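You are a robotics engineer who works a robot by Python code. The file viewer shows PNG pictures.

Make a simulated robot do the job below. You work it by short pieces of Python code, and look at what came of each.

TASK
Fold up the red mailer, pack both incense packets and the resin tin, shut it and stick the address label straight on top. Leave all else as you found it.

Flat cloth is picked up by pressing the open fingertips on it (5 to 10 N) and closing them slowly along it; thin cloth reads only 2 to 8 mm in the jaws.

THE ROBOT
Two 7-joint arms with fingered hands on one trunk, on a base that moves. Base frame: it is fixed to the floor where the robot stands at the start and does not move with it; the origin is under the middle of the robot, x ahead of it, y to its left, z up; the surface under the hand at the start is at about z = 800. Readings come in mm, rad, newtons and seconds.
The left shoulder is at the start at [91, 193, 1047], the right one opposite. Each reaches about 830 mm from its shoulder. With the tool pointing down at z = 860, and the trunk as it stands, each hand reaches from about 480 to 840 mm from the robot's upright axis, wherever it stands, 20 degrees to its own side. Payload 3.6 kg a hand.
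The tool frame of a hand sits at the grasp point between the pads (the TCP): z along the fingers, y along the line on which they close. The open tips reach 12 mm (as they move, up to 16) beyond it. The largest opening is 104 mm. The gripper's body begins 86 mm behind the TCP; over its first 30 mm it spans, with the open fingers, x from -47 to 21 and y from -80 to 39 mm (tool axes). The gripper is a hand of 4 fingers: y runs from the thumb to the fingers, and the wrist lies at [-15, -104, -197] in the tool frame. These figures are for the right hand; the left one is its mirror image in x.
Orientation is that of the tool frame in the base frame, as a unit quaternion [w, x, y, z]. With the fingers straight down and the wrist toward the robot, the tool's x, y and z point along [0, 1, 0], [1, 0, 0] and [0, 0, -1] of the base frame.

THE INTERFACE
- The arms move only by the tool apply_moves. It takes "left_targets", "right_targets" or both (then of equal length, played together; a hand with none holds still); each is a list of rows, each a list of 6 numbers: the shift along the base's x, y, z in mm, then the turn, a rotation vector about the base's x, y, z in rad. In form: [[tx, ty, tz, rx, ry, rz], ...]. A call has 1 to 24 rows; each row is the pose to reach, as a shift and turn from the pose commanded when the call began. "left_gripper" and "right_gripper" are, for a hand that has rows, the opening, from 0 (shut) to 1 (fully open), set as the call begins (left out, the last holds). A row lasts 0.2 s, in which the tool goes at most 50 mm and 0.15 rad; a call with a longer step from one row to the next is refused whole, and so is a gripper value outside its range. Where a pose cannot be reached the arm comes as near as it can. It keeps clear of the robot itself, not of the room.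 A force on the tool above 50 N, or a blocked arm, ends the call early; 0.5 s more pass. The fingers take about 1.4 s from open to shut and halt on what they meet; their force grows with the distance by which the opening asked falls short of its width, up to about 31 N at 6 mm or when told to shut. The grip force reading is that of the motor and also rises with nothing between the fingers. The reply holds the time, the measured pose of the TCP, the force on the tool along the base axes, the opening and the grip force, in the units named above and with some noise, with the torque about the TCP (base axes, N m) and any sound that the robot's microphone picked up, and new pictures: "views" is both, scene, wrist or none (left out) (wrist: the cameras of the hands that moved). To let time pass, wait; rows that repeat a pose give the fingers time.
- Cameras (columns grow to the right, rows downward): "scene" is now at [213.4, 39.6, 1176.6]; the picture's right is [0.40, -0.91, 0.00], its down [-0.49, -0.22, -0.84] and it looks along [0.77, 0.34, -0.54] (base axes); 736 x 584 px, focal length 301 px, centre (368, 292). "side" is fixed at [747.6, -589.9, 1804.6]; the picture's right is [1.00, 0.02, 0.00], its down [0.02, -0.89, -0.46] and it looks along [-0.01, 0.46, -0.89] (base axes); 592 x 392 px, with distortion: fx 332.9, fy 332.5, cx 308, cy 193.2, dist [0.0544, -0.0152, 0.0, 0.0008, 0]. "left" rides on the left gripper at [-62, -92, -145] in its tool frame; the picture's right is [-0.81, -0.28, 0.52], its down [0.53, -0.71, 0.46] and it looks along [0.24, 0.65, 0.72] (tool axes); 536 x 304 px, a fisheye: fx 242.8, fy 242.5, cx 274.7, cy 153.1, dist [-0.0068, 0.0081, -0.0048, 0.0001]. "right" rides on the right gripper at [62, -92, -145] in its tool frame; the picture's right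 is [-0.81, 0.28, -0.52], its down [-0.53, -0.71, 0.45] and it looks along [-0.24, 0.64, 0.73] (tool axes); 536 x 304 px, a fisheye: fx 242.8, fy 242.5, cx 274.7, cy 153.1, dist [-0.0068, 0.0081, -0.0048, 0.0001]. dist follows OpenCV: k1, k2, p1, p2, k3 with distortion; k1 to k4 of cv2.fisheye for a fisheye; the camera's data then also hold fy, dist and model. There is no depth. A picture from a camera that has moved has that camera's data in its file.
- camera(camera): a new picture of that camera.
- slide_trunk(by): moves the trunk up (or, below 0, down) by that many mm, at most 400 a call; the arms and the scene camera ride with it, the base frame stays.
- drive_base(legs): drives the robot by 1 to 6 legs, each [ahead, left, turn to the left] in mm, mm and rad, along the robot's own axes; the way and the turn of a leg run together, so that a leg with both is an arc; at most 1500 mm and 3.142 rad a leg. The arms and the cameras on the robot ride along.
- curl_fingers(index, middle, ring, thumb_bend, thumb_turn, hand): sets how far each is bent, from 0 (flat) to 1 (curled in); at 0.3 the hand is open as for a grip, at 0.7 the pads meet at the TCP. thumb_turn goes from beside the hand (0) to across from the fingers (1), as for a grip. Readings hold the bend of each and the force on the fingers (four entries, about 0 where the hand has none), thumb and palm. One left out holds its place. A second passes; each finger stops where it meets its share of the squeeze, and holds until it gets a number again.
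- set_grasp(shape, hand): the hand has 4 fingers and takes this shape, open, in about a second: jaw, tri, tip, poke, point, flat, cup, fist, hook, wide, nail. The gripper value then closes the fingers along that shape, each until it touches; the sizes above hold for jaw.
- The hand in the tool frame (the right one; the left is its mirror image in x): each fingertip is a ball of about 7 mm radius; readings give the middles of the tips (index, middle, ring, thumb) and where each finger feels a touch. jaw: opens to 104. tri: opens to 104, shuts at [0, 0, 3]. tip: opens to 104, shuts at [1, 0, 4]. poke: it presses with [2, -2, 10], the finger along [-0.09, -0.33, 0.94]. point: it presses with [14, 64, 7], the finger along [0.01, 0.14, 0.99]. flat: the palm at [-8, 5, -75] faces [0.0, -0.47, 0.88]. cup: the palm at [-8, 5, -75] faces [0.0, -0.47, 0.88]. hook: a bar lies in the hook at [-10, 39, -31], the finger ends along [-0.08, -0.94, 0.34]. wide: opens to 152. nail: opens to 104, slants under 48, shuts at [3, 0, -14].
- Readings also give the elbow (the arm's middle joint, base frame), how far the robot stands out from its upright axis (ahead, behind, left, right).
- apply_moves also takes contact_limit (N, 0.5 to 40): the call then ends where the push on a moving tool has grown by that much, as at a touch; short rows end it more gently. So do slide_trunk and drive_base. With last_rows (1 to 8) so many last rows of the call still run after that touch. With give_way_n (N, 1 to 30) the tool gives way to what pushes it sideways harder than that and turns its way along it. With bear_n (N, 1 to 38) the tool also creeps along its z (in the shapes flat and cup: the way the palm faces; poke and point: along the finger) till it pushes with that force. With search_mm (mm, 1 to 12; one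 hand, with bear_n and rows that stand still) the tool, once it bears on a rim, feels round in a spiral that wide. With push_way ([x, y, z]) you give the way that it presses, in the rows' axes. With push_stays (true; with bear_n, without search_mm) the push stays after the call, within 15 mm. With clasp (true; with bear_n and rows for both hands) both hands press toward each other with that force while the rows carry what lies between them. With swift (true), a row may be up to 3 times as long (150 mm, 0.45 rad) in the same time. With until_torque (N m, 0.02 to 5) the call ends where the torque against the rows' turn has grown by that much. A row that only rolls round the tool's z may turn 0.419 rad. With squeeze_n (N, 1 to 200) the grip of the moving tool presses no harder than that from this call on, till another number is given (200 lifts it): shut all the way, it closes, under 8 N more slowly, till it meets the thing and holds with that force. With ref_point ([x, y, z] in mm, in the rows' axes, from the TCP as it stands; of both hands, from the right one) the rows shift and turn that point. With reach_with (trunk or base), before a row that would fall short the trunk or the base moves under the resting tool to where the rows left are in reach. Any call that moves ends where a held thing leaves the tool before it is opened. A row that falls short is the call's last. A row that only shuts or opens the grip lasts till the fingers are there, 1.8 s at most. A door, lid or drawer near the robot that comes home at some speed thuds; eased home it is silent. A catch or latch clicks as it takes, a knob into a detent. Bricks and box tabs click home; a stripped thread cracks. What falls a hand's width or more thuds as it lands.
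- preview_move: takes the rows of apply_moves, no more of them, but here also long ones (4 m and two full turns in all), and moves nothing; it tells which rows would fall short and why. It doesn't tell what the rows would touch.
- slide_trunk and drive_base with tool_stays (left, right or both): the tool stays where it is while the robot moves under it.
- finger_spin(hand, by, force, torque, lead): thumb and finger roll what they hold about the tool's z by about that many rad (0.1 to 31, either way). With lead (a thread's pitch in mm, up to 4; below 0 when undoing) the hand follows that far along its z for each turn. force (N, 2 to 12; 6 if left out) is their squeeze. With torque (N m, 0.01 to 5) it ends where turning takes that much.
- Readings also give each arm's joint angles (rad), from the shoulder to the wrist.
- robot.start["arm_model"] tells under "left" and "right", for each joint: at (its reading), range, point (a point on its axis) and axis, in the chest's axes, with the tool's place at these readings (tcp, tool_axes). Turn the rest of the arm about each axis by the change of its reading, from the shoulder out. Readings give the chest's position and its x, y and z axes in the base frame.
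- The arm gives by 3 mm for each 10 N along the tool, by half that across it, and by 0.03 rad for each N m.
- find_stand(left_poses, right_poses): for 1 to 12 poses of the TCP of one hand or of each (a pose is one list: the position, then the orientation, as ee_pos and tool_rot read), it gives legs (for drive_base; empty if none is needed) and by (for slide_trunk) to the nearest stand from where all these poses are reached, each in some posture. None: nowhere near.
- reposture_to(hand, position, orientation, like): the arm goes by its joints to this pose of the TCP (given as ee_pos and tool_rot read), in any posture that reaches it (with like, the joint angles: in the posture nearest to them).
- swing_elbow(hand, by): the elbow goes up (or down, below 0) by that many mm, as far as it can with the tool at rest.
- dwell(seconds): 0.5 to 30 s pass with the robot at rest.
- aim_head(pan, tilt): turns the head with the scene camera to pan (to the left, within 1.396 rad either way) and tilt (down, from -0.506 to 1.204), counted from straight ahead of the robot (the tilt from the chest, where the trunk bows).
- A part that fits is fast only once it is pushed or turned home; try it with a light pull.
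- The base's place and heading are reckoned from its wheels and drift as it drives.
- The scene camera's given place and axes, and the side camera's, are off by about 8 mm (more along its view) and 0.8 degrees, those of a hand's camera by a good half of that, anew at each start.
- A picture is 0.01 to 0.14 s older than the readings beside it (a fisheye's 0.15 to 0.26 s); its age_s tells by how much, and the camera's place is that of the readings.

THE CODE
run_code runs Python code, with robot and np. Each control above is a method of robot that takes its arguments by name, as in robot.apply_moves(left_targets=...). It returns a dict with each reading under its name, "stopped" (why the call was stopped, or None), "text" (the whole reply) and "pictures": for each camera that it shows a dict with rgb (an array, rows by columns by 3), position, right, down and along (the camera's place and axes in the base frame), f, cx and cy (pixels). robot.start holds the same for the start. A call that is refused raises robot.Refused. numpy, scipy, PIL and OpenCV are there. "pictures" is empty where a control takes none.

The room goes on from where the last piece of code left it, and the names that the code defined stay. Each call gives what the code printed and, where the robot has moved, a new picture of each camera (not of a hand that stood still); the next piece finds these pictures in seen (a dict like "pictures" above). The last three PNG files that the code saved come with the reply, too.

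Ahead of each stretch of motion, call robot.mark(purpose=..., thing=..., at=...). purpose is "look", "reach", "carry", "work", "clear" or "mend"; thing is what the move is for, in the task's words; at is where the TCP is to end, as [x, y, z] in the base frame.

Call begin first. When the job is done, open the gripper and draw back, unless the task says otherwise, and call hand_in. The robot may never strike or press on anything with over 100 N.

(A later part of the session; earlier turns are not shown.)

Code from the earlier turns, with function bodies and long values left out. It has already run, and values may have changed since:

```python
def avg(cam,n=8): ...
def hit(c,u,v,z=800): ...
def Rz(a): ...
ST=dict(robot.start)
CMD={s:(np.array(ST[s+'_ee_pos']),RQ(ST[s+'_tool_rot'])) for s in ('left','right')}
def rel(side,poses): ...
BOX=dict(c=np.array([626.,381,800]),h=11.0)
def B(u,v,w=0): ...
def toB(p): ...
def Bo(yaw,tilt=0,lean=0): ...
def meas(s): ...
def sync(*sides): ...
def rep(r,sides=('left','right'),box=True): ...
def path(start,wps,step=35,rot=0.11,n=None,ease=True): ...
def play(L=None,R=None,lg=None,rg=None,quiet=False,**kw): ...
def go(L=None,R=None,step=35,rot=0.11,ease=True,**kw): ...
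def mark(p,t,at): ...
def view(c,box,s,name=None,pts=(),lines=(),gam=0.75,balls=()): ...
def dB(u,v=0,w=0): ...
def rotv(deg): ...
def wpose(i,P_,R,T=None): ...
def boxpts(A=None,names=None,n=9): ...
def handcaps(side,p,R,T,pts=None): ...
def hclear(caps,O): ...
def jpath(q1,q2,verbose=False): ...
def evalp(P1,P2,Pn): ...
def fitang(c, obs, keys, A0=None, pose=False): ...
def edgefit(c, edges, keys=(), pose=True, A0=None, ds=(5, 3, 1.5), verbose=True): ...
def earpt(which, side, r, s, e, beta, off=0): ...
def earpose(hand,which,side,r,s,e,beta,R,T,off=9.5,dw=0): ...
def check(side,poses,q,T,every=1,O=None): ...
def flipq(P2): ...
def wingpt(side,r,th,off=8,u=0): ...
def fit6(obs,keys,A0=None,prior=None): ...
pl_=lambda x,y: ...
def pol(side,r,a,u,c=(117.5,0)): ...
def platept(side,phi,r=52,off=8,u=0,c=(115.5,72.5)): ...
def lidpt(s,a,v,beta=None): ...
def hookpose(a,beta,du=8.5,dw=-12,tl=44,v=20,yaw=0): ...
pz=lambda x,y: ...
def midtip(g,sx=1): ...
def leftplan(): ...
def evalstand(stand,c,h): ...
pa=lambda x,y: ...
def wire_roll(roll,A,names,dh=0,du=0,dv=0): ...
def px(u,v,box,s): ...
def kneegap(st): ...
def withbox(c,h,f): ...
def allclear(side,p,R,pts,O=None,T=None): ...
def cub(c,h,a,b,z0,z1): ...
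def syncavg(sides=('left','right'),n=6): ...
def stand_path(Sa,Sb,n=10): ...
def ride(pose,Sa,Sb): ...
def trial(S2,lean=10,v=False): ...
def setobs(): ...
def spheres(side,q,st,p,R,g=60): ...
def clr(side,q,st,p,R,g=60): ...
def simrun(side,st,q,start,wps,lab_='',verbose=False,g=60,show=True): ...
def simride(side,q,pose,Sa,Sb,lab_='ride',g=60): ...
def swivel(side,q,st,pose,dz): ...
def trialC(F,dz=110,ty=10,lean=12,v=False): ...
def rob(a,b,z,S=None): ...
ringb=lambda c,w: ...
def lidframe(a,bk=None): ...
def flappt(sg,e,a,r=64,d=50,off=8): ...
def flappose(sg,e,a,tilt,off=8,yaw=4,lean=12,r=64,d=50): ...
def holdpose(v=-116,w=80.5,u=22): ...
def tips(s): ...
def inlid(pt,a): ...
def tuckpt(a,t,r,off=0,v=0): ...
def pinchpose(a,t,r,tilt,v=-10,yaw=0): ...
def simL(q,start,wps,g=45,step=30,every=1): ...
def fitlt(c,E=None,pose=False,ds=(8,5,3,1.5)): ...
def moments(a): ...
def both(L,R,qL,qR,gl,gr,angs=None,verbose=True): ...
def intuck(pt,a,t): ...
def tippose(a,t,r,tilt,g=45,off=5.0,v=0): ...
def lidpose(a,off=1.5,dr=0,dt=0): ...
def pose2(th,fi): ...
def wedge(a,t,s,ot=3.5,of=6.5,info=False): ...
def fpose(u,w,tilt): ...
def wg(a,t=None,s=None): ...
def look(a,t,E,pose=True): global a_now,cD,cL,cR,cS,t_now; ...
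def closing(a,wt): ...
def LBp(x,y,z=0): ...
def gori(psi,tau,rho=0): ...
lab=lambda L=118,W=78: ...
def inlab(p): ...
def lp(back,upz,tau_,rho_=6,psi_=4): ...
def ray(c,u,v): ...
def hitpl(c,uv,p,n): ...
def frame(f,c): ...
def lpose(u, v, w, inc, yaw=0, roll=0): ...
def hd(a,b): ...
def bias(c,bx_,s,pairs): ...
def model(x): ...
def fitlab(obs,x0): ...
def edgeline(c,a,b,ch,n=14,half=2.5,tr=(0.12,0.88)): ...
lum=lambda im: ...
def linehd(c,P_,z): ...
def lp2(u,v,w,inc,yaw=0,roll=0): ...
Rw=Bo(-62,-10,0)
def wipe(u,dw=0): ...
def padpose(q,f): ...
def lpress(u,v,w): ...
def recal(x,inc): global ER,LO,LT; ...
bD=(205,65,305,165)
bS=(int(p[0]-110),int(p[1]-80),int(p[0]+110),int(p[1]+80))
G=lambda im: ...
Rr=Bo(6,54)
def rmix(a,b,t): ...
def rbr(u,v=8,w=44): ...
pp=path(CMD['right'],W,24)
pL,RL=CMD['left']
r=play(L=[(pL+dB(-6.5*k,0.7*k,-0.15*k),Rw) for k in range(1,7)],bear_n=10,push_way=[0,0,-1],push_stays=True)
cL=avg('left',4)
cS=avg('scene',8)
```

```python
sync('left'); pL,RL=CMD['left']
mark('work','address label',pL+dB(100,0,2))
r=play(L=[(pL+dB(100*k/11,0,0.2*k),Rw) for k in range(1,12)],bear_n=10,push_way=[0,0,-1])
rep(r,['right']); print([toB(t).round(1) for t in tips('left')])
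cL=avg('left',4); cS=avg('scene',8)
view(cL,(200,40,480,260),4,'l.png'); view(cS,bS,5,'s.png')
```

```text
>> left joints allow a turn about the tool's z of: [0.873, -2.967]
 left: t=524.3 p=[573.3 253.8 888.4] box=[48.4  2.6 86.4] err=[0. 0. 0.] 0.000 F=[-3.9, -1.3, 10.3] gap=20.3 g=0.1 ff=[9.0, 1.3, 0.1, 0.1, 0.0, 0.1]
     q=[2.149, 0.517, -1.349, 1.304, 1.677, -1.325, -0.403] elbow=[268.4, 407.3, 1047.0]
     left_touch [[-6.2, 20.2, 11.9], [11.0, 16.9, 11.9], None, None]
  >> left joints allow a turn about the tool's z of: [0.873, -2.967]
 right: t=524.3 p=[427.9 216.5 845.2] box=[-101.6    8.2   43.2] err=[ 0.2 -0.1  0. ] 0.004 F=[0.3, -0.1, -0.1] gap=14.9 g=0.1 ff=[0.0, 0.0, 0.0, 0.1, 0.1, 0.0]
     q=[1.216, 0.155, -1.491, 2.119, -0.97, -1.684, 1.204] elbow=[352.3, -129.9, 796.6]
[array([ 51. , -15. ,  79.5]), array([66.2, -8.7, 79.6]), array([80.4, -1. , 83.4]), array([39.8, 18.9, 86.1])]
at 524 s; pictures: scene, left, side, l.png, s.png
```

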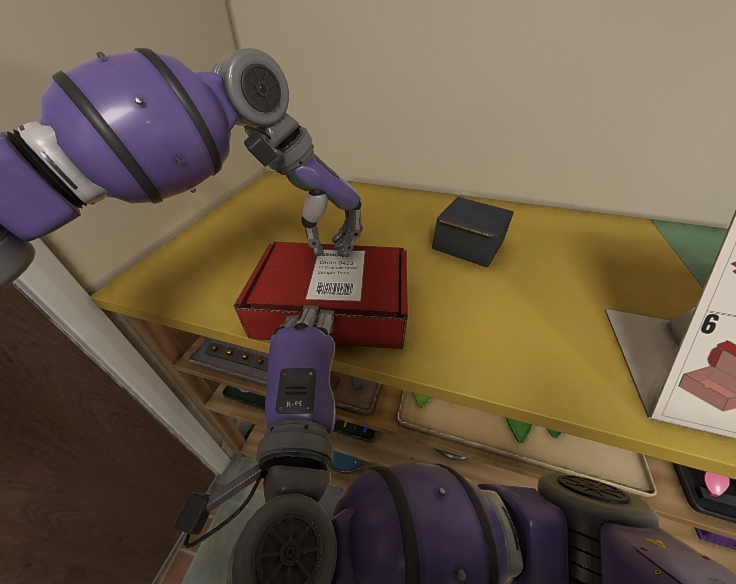

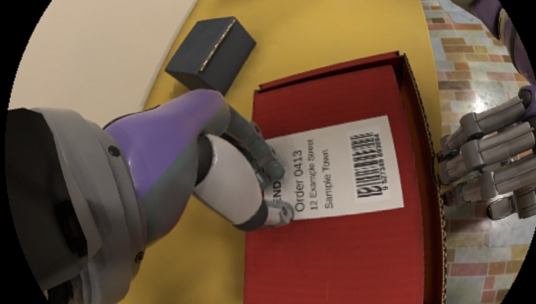

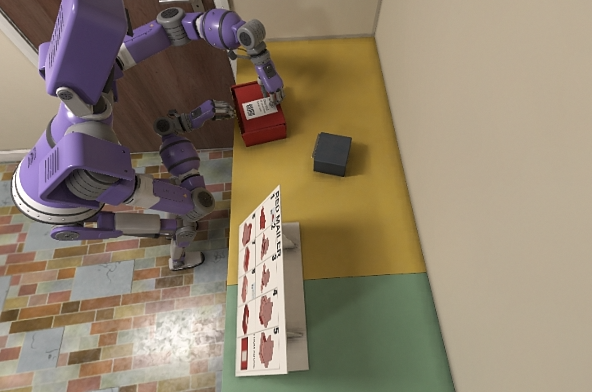

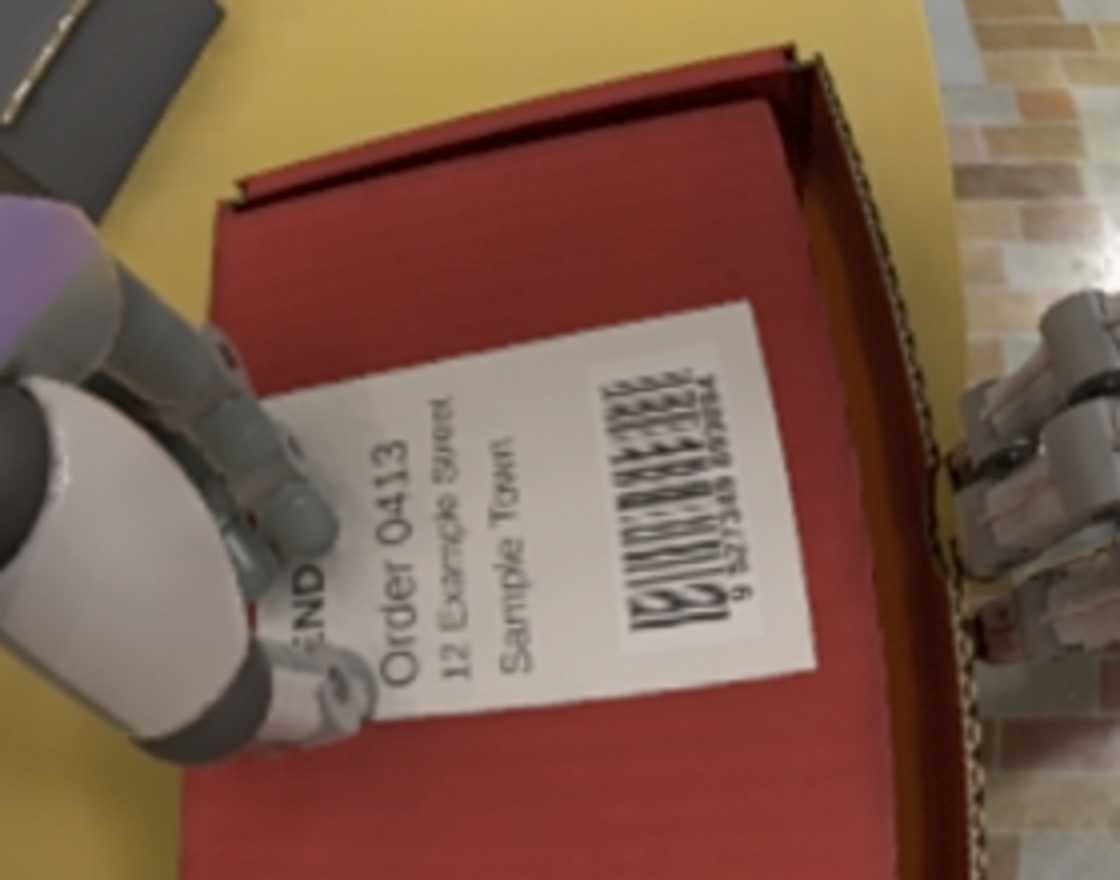

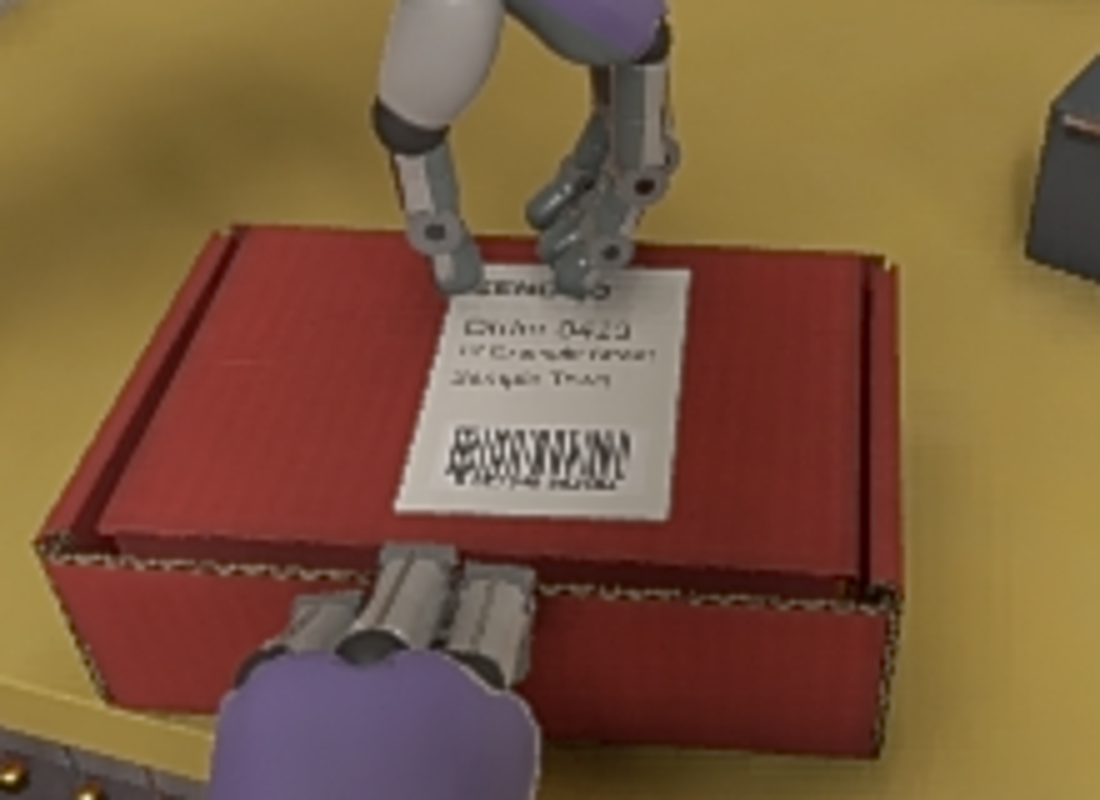

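```python
for n_,p,z in (('label far R',(690,270),873),('label far L',(490,265),873),('label near L',(395,513),871.5),('label near R',(668,520),871.5),('lid rear L',(245,226),873),('lid rear R',(868,256),873),('lid front L',(100,531),870.5),('lid front R',(855,578),870.5),('wall L',(100,558),875),('wall R',(850,606),875),('bot L',(110,708),800),('bot R',(880,757),800)):
    print(n_,toB(hit(cS,*px(*p,bS,5),z)).round(1))
p,R=meas('left'); print([toB(p+R@np.array(t)).round(1) for t in ST['left_touch'] if t])
```

```text
label far R [ 72.5 -48.8  71. ]
label far L [69.2 18.6 71. ]
label near L [-49.8  21.9  69.5]
label near R [-45.5 -54.5  69.5]
lid rear L [ 84.5 108.3  71. ]
lid rear R [  86.2 -108.1   71. ]
lid front L [-63.4 102.1  68.5]
lid front R [ -62.  -107.    68.5]
wall L [-77.6  95.2  73. ]
wall R [ -76.4 -105.7   73. ]
bot L [-70.8 116.   -2. ]
bot R [ -67.5 -119.2   -2. ]
[array([ 50.7, -16.2,  71.3]), array([64.7, -5.6, 71.7])]
at 524 s; pictures: none, as the robot has not moved
```

```python
sync('left'); pL,RL=CMD['left']
mark('work','address label',pL+dB(-22,0,0))
r=play(L=[(pL+dB(d,0,0),Rw) for d in (6,12,14,8,0,-8,-16,-22)],bear_n=10,push_way=[0,0,-1])
rep(r,['right']); print([toB(t).round(1) for t in tips('left')])
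cL=avg('left',4); cS=avg('scene',8)
view(cL,(200,40,480,260),4,'l.png'); view(cS,bS,5,'s.png')
```

```text
>> left joints allow a turn about the tool's z of: [1.047, -3.142]
 left: t=526.4 p=[555.7 248.3 888.6] box=[30.   2.4 86.6] err=[0. 0. 0.] 0.000 F=[3.0, 0.4, 10.7] gap=19.9 g=0.0 ff=[10.3, 0.1, 0.1, 0.1, 0.1, 0.0]
     q=[2.135, 0.576, -1.337, 1.44, 1.642, -1.311, -0.319] elbow=[257.3, 419.7, 1044.0]
     left_touch [[-8.8, 21.0, 12.5], None, None, None]
  >> left joints allow a turn about the tool's z of: [1.047, -3.142]
 right: t=526.4 p=[428.2 215.7 844.8] box=[-101.5    7.3   42.8] err=[ 0.5 -0.9 -0.4] 0.004 F=[-0.1, 0.2, 0.5] gap=14.9 g=0.1 ff=[0.0, 0.1, 0.0, 0.1, 0.1, 0.0]
     q=[1.216, 0.157, -1.491, 2.121, -0.97, -1.684, 1.203] elbow=[352.3, -129.9, 796.6]
[array([ 32.3, -15.9,  79.9]), array([47. , -6.9, 79.2]), array([62. , -0.9, 84. ]), array([21.2, 18.6, 86.2])]
at 526 s; pictures: scene, left, side, l.png, s.png
```

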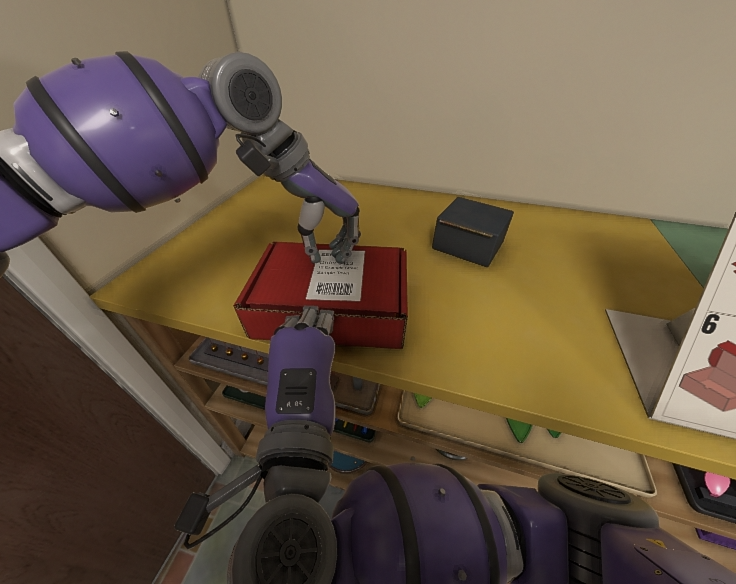

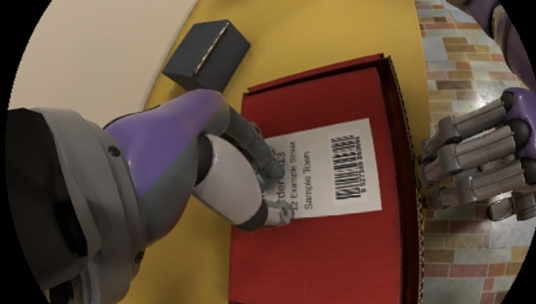

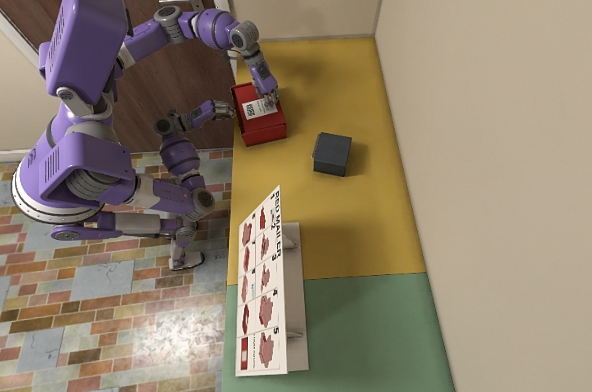

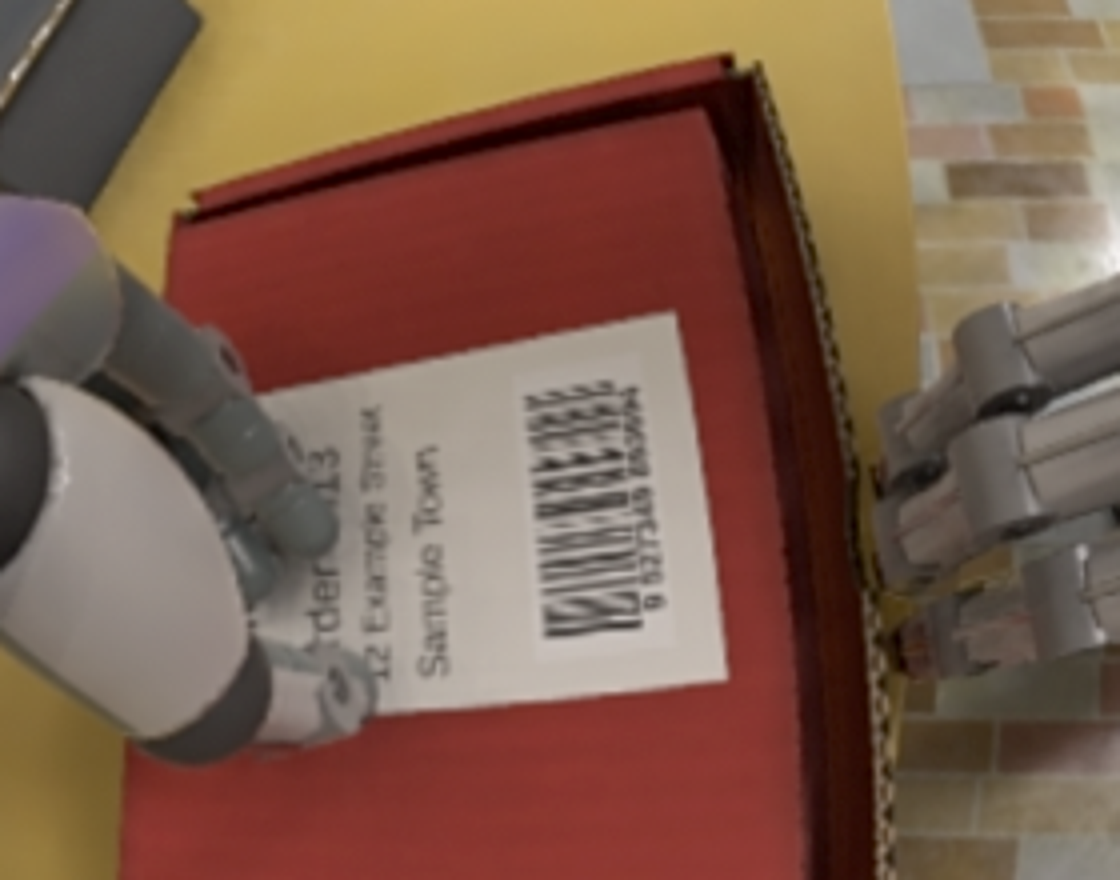

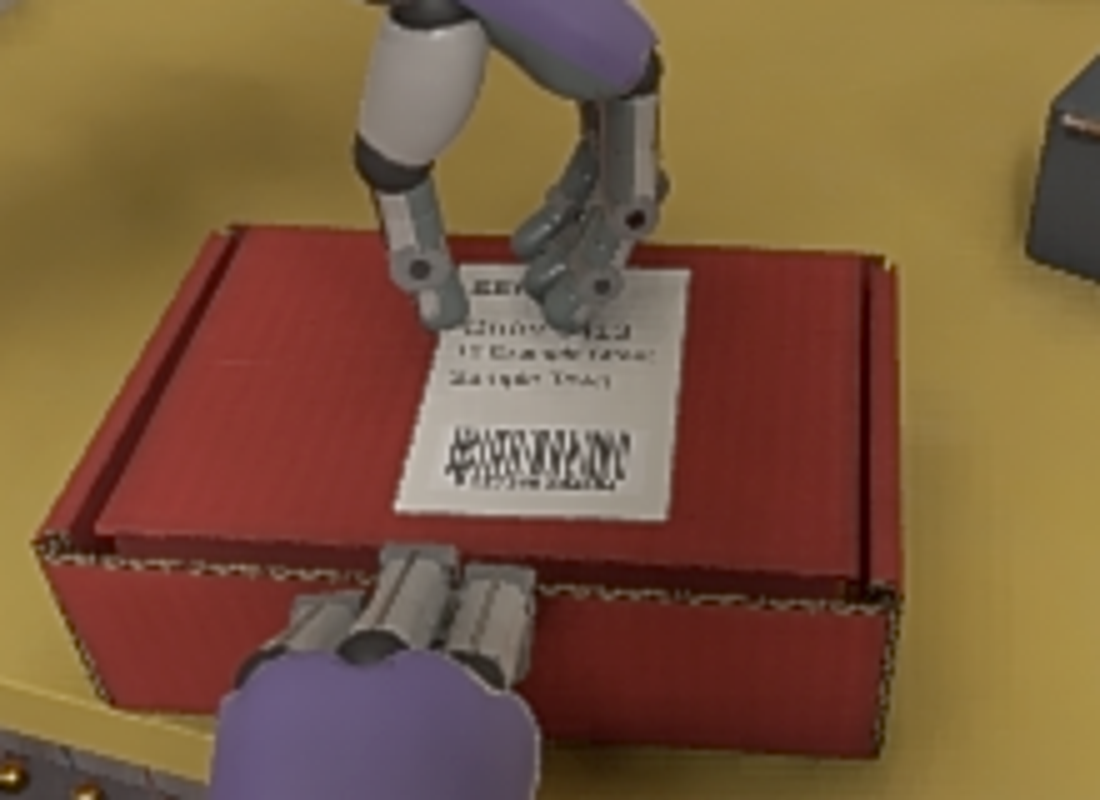

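```python
sync('left'); pL,RL=CMD['left']
mark('clear','address label',pL+dB(10,4,30))
r=go(L=[(pL+dB(0,0,12),Rw),(pL+dB(10,4,30),Rw)],step=12)
cL=avg('left',8); cS=avg('scene',12); cD=avg('side',12)
view(cL,(200,40,480,304),4,'l.png'); view(cS,bS,5,'s.png'); view(cD,bD,9,'d.png')
```

```text
>> left joints allow a turn about the tool's z of: [0.873, -2.967]
 left: t=527.6 p=[563.7 256.7 913.2] box=[ 40.    8.1 111.2] err=[-0.5  1.7 -5.4] 0.015 F=[0.9, 0.8, 1.1] gap=18.8 g=0.0 ff=[0.0, 0.1, 0.1, 0.1, 0.0, 0.1]
     q=[2.178, 0.534, -1.316, 1.347, 1.676, -1.389, -0.365] elbow=[267.2, 412.0, 1058.5]
at 528 s; pictures: scene, left, side, l.png, s.png, d.png
```

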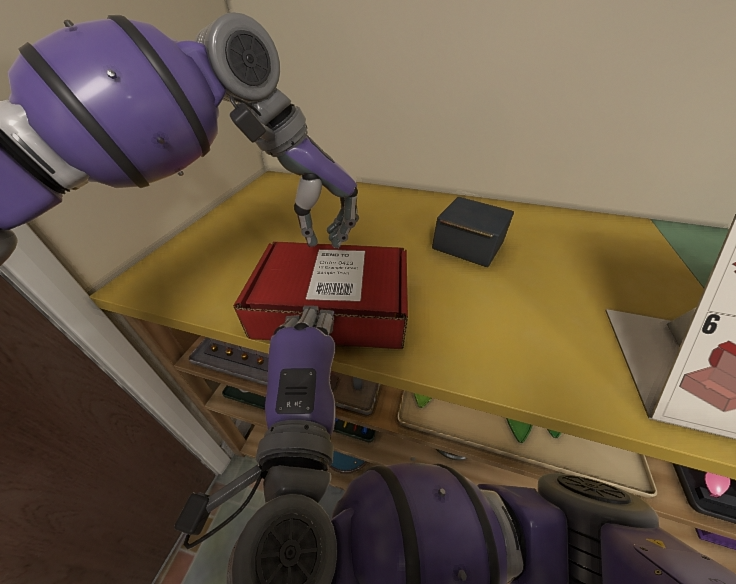

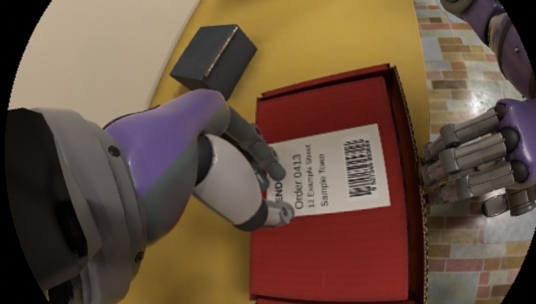

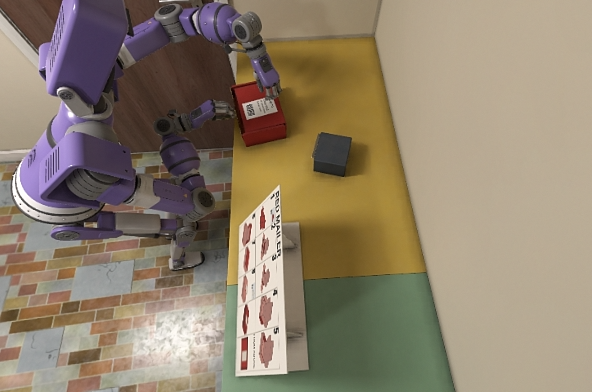

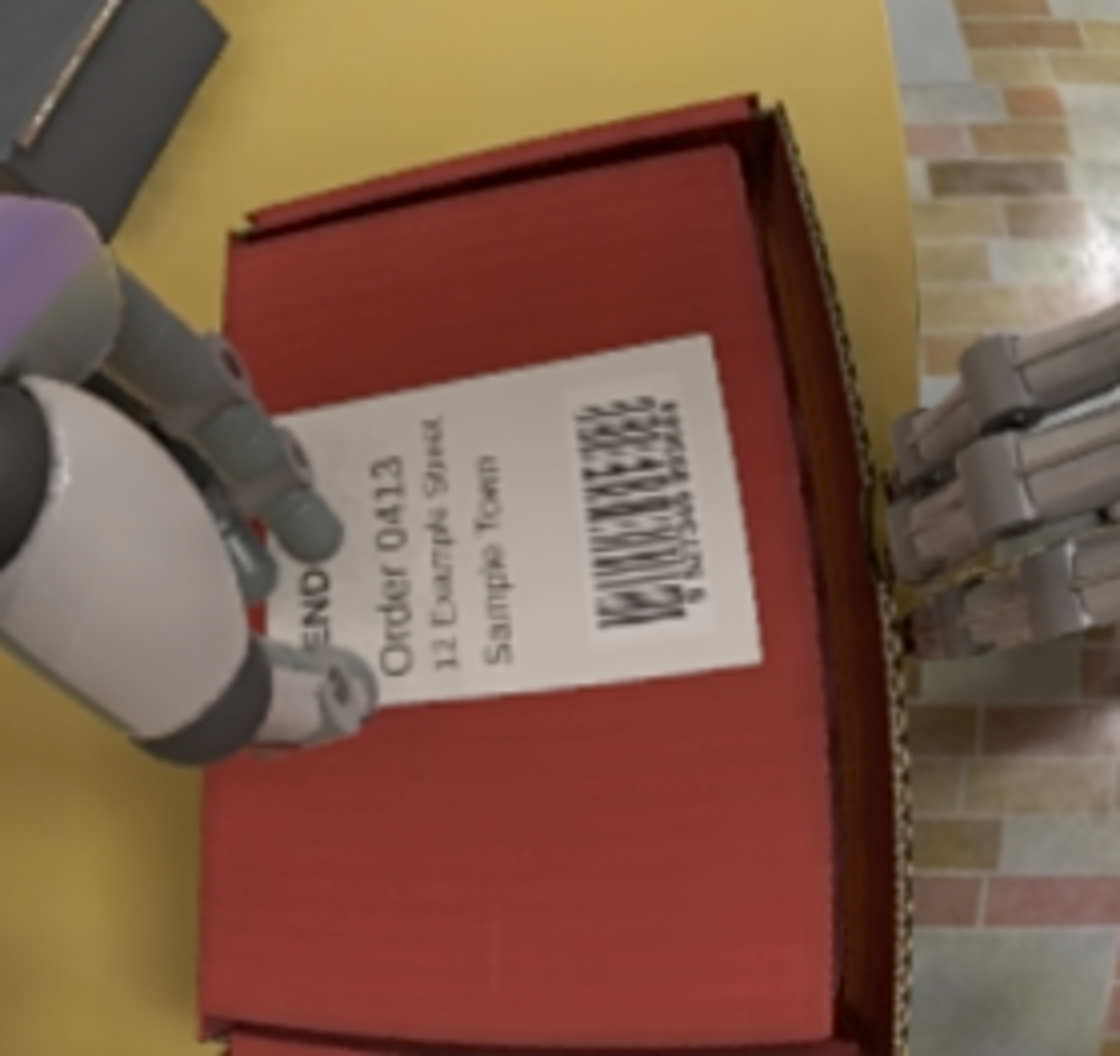

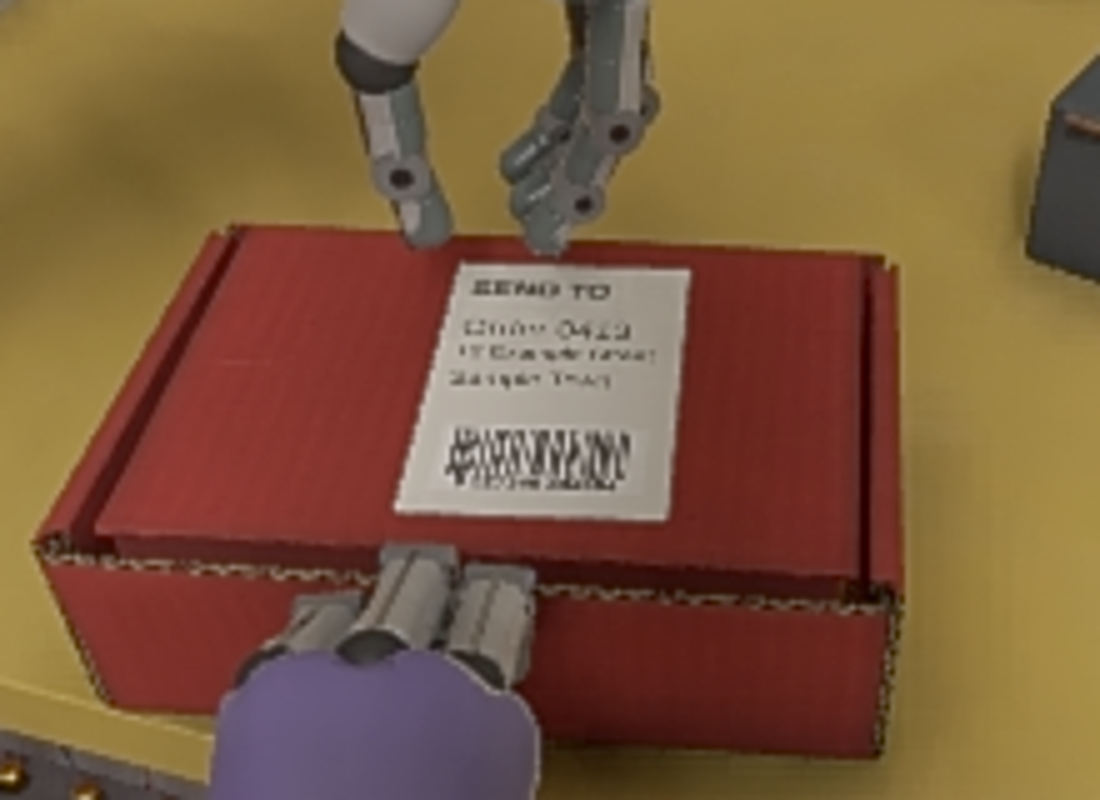

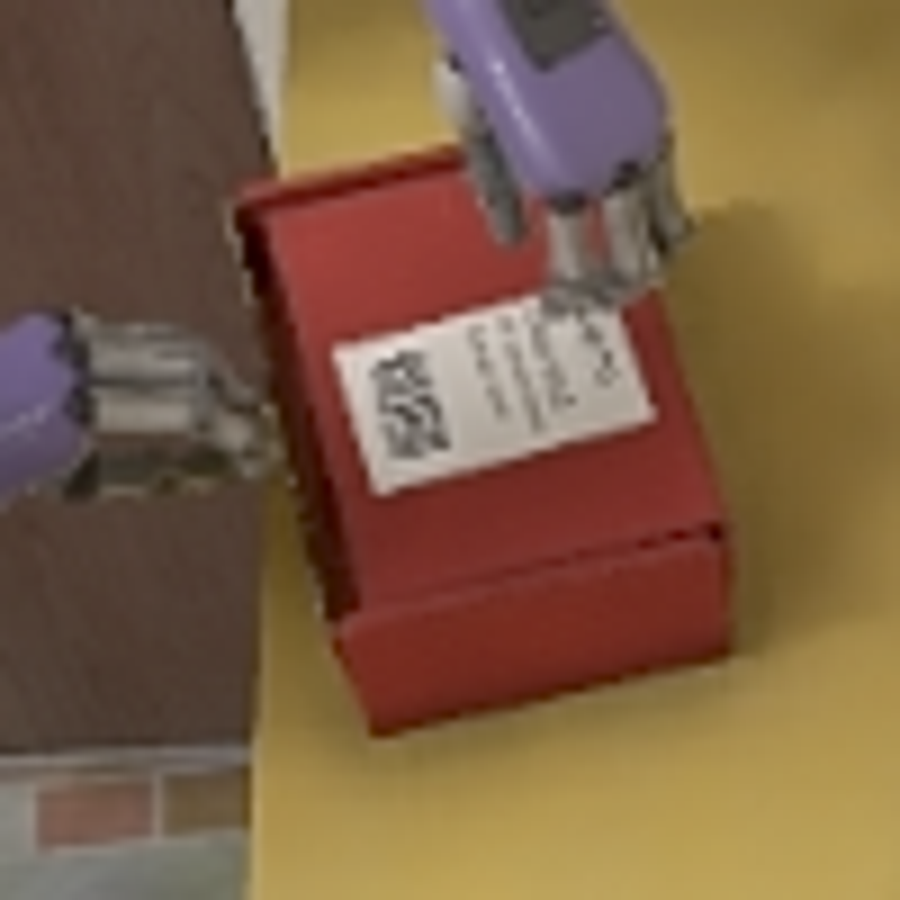

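```python
qL=np.array(ST['left_joint angles']); qR=np.array(ST['right_joint angles'])
EL=np.array([-0.5,1.5,-2.5])
def lb(u,v,w): return (B(u,v,w)-EL,Rw)
WL=[lb(105,-8,106),lb(130,-16,82),lb(132,-16,58)]
pp=path(CMD['left'],WL,30)
both(pp,[CMD['right']]*len(pp),qL,qR,20,14)
print([toB(B(132,-16,58)+Rw@np.array(t)).round(1) for t in ST['left_fingertips']])
pv=robot.preview_move(left_targets=rel('left',pp)); print(pv['text'][:400])
both([pp[-1]]*3,[rbr(u,9,48) for u in (-100,-70,-45)],qL,qR,20,14)
```

```text
0 True True arm 142 L [ 61.   2. 116.] [153, 157, 31, 220, 62] R [-102.    8.   43.] [114, 291, 132, 1, 46, 32]
1 True True arm 146 L [ 88.  -5. 112.] [179, 151, 29, 214, 62] R [-102.    8.   43.] [114, 291, 132, 1, 46, 32]
2 True True arm 118 L [116. -13. 103.] [215, 137, 35, 208, 62] R [-102.    8.   43.] [114, 291, 132, 1, 46, 32]
3 True True arm 93 L [131. -18.  81.] [239, 127, 37, 194, 55] R [-102.    8.   43.] [114, 291, 132, 1, 46, 32]
4 True True arm 85 L [132. -18.  60.] [239, 108, 35, 174, 54] R [-102.    8.   43.] [114, 291, 132, 1, 46, 32]
[array([132.8, -33. ,  50.3]), array([148.9, -25.4,  50.4]), array([164. , -19.4,  55.1]), array([123.3,   0.3,  57.7])]
every row is in reach
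left fingertips at the last pose, as now bent (base frame): [[663.0, 244.0, 849.0], [676.0, 255.0, 849.0], [689.0, 265.0, 853.0], [645.0, 273.0, 857.0]]
0 True True arm 82 L [132. -18.  60.] [239, 108, 35, 174, 54] R [-101.    7.   49.] [114, 289, 132, 0, 45, 31]
1 True True arm 86 L [132. -18.  60.] [239, 108, 35, 174, 54] R [-71.   7.  49.] [103, 264, 102, -5, 36, 37]
2 True True arm 94 L [132. -18.  60.] [239, 108, 35, 174, 54] R [-46.   7.  49.] [97, 244, 77, -4, 30, 43]
at 528 s; pictures: scene, side
```

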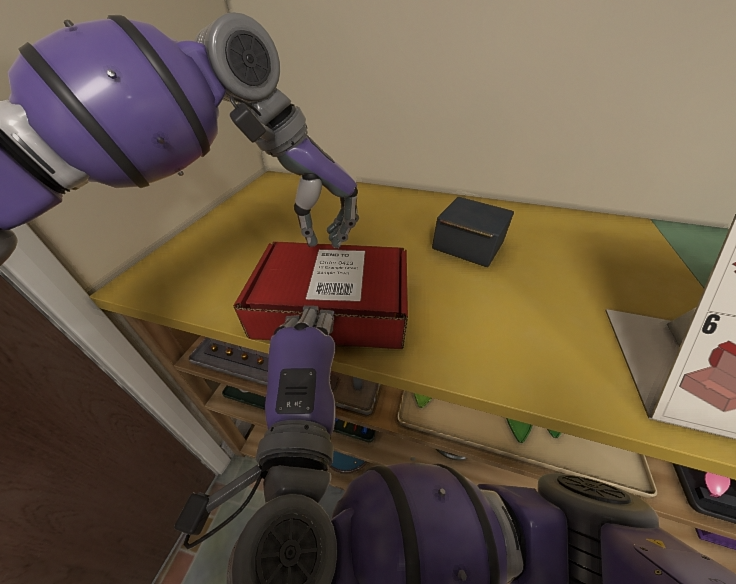

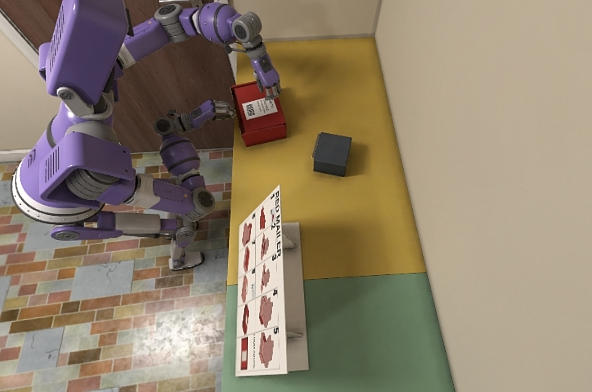

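```python
mark('reach','red mailer',WL[-1][0])
r=play(L=pp)
mark('work','red mailer',rbr(-55,9,49)[0])
r=play(R=[rbr(-99,9,49)]+[rbr(u,9,49) for u in range(-94,-45,5)],contact_limit=6)
rep(r,['left']); print([toB(t).round(1) for t in tips('left')]); print([toB(t).round(1) for t in tips('right')])
cL=avg('left',6); cS=avg('scene',8); cD=avg('side',8)
bS2=(235,180,445,340); bD2=(215,60,315,160)
view(cL,(200,0,536,304),3,'l.png'); view(cS,bS2,5,'s.png'); view(cD,bD2,9,'d.png')
```

```text
>> left joints allow a turn about the tool's z of: [0.0, -2.094]
 left: t=529.1 p=[658.4 260.3 855.6] box=[131.9 -15.3  53.6] err=[-0.8  2.1 -6.9] 0.015 F=[-0.4, -0.5, -0.4] gap=18.7 g=0.1 ff=[0.1, 0.1, 0.0, 0.0, 0.1, 0.1]
     q=[2.14, 0.127, -1.29, 0.552, 1.637, -1.349, -0.791] elbow=[333.1, 306.3, 1045.4]
  >> right joints allow a turn about the tool's z of: [1.396, -3.142]
  >> stopped in row 11 (right hand): the force on the tool changed by as much as was asked; the commanded pose now lies on the row's line, as far along as the tool got
  STOPPED stopped in row 11 (right hand): the force on the tool changed by as much as was asked; the commanded pose now lies on the row's line, as far along as the tool got
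 right: t=532.2 p=[474.8 229.3 852. ] box=[-53.    7.1  50. ] err=[0. 0. 0.] 0.000 F=[-3.3, -1.5, -0.1] gap=14.4 g=0.1 ff=[0.8, 3.6, 0.0, 0.0, 0.1, 0.0]
     q=[1.276, 0.18, -1.395, 2.053, -0.862, -1.587, 1.232] elbow=[372.5, -129.6, 807.2]
     right_touch [[2.3, 15.5, 12.3], [-12.3, 18.0, 9.4], None, None]
  >> right joints allow a turn about the tool's z of: [1.396, -3.142]
  >> stopped in row 11 (right hand): the force on the tool changed by as much as was asked; the commanded pose now lies on the row's line, as far along as the tool got
  STOPPED stopped in row 11 (right hand): the force on the tool changed by as much as was asked; the commanded pose now lies on the row's line, as far along as the tool got
 left: t=532.2 p=[658.2 260.9 856. ] box=[131.8 -14.7  54. ] err=[-1.   2.7 -6.5] 0.017 F=[5.1, 2.3, 0.2] gap=21.3 g=0.0 ff=[0.0, 0.0, 0.0, 0.0, 4.9, 0.0]
     q=[2.143, 0.122, -1.29, 0.538, 1.637, -1.353, -0.799] elbow=[334.8, 306.3, 1045.9]
     left_touch [None, None, None, [-4.1, -27.3, -11.6]]
[array([134.3, -32. ,  47. ]), array([148.6, -24.1,  46.2]), array([163.8, -18.3,  50.8]), array([124.4,   2. ,  54.6])]
[array([-42.4,  14.6,  59.1]), array([-42.2,  -2.3,  58.3]), array([-41.2, -19.5,  62.1]), array([-59.2,   6.1,  36. ])]
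at 532 s; pictures: scene, right, left, side, l.png, s.png, d.png
```

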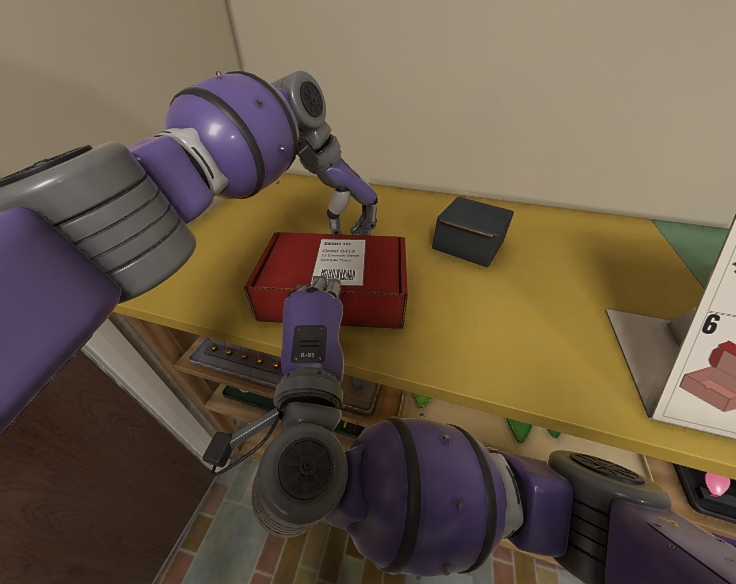

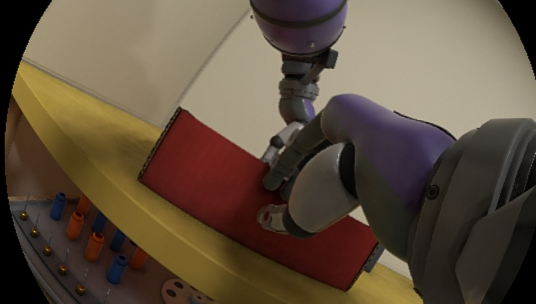

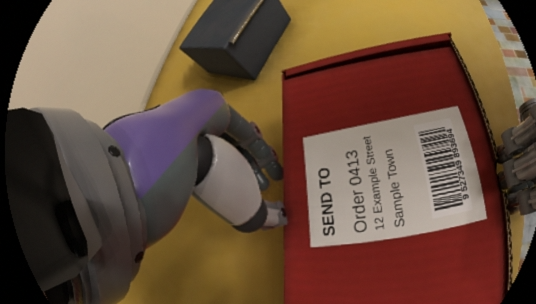

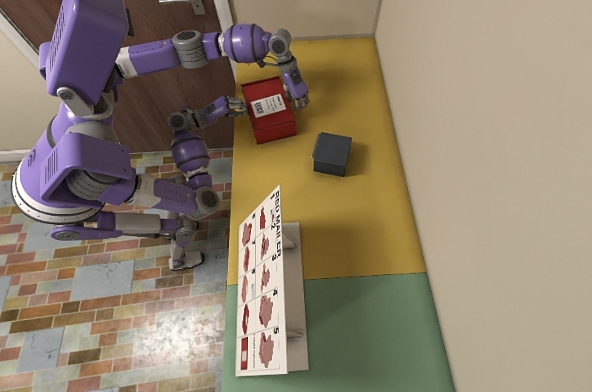

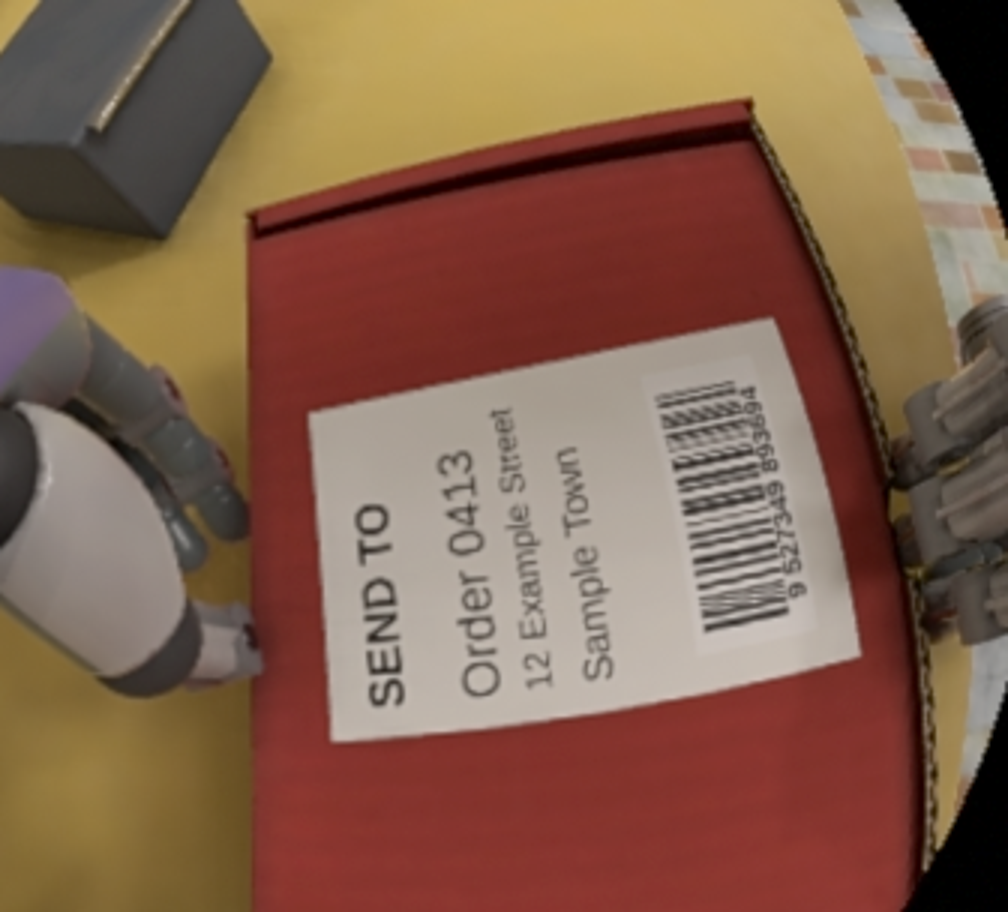

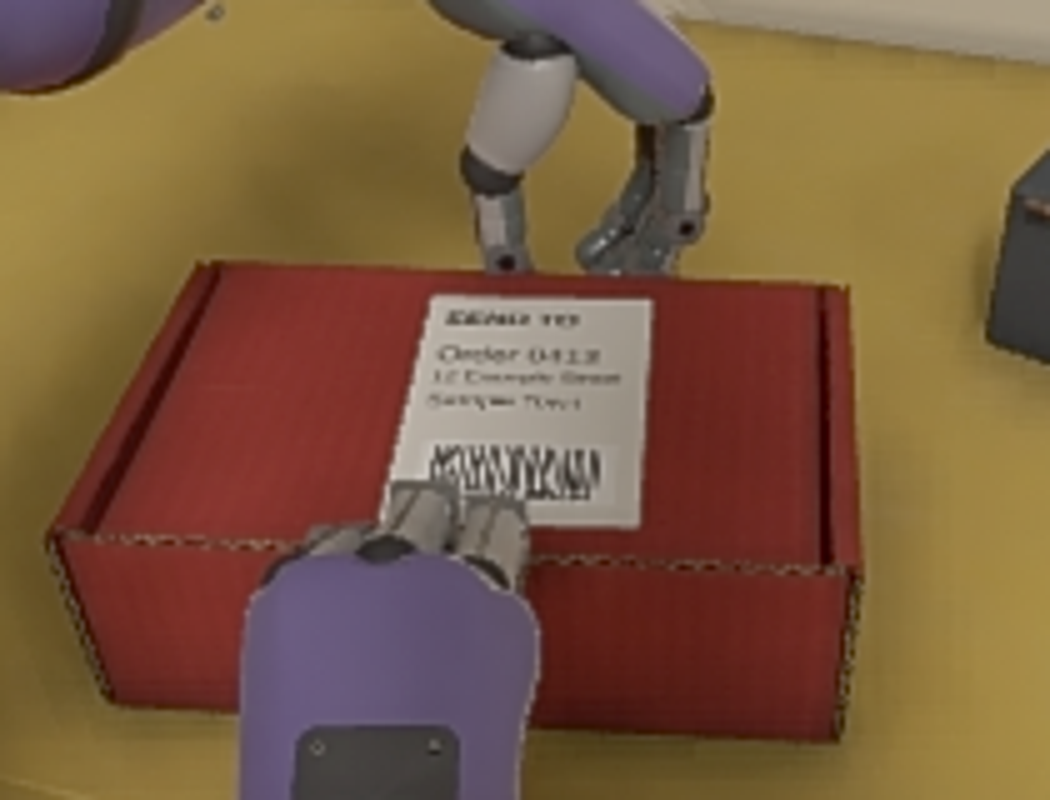

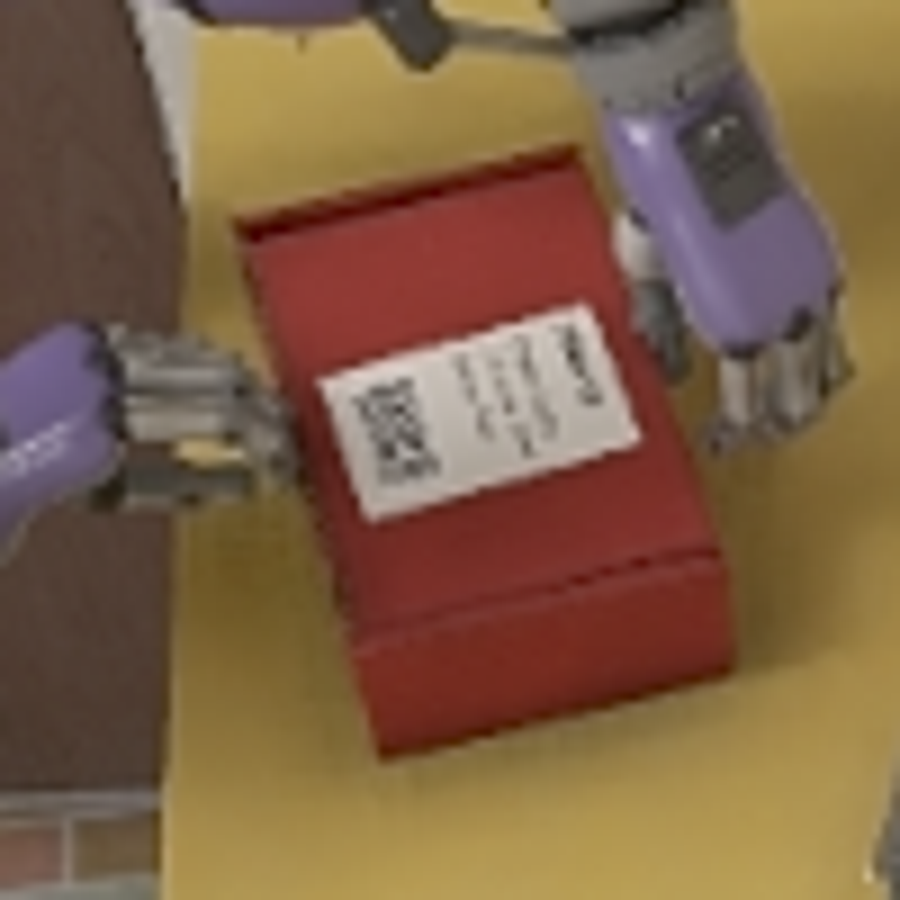

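```python
old=dict(BOX)
for n_,p,z in (('bot L',(113,703),800),('bot R',(838,741),800),('top FL',(50,535),875),('top FR',(862,572),875),('top RL',(197,262),875),('top RR',(850,287),875)):
    print(n_,toB(hit(cS,*px(*p,bS2,5),z)).round(1))
Bq=lambda u,v,w: old['c']+Rz(old['h'])@np.array([u,v,w],float)
BOX['c']=Bq(40,0,0); setobs()
qL=np.array(ST['left_joint angles']); qR=np.array(ST['right_joint angles'])
pL,RL=CMD['left']; pR,RR=CMD['right']
WL1=[(pL+dB(12,0,8),Rw),(pL+dB(14,5,60),Rw),(pL+dB(0,25,110),Rw)]
WR1=[(pR+dB(-22,0,3),Rr),(pR+dB(-50,-8,35),Rr),(pR+dB(-65,-25,80),Rr)]
WL2=[(Bq(50,110,235),Bo(-45,0,0))]
WR2=[(Bq(-130,-110,205),Bo(6,45))]
n=6
a=path(CMD['left'],WL1,30,n=n); b=path(CMD['right'],WR1,30,n=n); print(len(a),len(b))
q1,q2=both(a,b,qL,qR,20,14)
a2=path(a[-1],WL2,30,n=7); b2_=path(b[-1],WR2,30,n=7); print(len(a2),len(b2_))
both(a2,b2_,q1,q2,np.linspace(40,152,7),np.linspace(34,152,7))
print(robot.preview_move(left_targets=rel('left',a+a2),right_targets=rel('right',b+b2_))['text'][:500])
```

```text
bot L [-33.6 115.8  -2. ]
bot R [ -28.  -118.1   -2. ]
top FL [-35.6 114.4  73. ]
top FR [ -29.6 -119.1   73. ]
top RL [111.7 119.2  73. ]
top RR [ 116.9 -115.1   73. ]
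6 6
0 False True arm 65 L [104. -17.  69.] [281, 111, 10, 182, 16] R [-108.    8.   51.] [103, 262, 139, 7, 36, 38]
1 False True arm 65 L [105. -15.  88.] [280, 129, 17, 201, 16] R [-124.    6.   58.] [107, 274, 155, 22, 39, 34]
2 False True arm 65 L [106. -13. 115.] [269, 154, 40, 221, 28] R [-140.    1.   79.] [111, 285, 173, 40, 39, 28]
3 False True arm 67 L [104.  -8. 139.] [266, 177, 60, 232, 31] R [-149.   -6.   99.] [113, 292, 183, 58, 37, 23]
4 False True arm 65 L [ 98.   0. 157.] [269, 190, 75, 244, 25] R [-155.  -12.  116.] [114, 297, 186, 73, 35, 18]
5 False True arm 61 L [ 92.   7. 171.] [275, 201, 87, 255, 16] R [-158.  -18.  130.] [115, 297, 187, 85, 34, 14]
7 7
0 False True arm 58 L [ 83.  18. 177.] [284, 212, 92, 266, 0] R [-159.  -28.  138.] [112, 294, 188, 92, 32, 9]
1 False True arm 70 L [ 72.  32. 186.] [275, 217, 99, 272, 0] R [-161.  -40.  148.] [109, 291, 189, 100, 30, 4]
2 False False arm 81 L [ 59.  49. 197.] [263, 223, 110, 279, 0] R [-163.  -55.  161.] [112, 289, 186, 111, 30, 0]
3 False False arm 88 L [ 43.  68. 209.] [249, 231, 123, 287, 0] R [-165.  -72.  174.] [128, 289, 182, 123, 35, 0]
4 False False arm 97 L [ 30.  85. 220.] [237, 238, 135, 295, 0] R [-167.  -88.  187.] [157, 289, 185, 134, 51, 0]
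5 False False arm 102 L [ 19.  99. 228.] [228, 244, 145, 302, 0] R [-169. -100.  197.] [184, 289, 185, 144, 65, 0]
6 False False arm 109 L [ 10. 110. 235.] [221, 249, 153, 307, 0] R [-170. -110.  205.] [210, 290, 184, 153, 79, 0]
left hand would fall short: row 1, 2, 3, 4, 5, 6 (row 1: the arm is stretched; short by 4.0 mm and 0.0 rad; another posture of the arm reaches the last pose; with reach_with the robot looks for a place from which the rows are in reach)
right hand would fall short: row 9, 10, 11, 12, 13 (row 9: joint 4 at its end (1 is at the shoulder); short by 7.0 mm and 0.0 rad; the last pose is in reach with the trunk moved by 200.0 mm; with reach_with the robot looks for a place from which the rows are in re
at 532 s; pictures: scene, side
```

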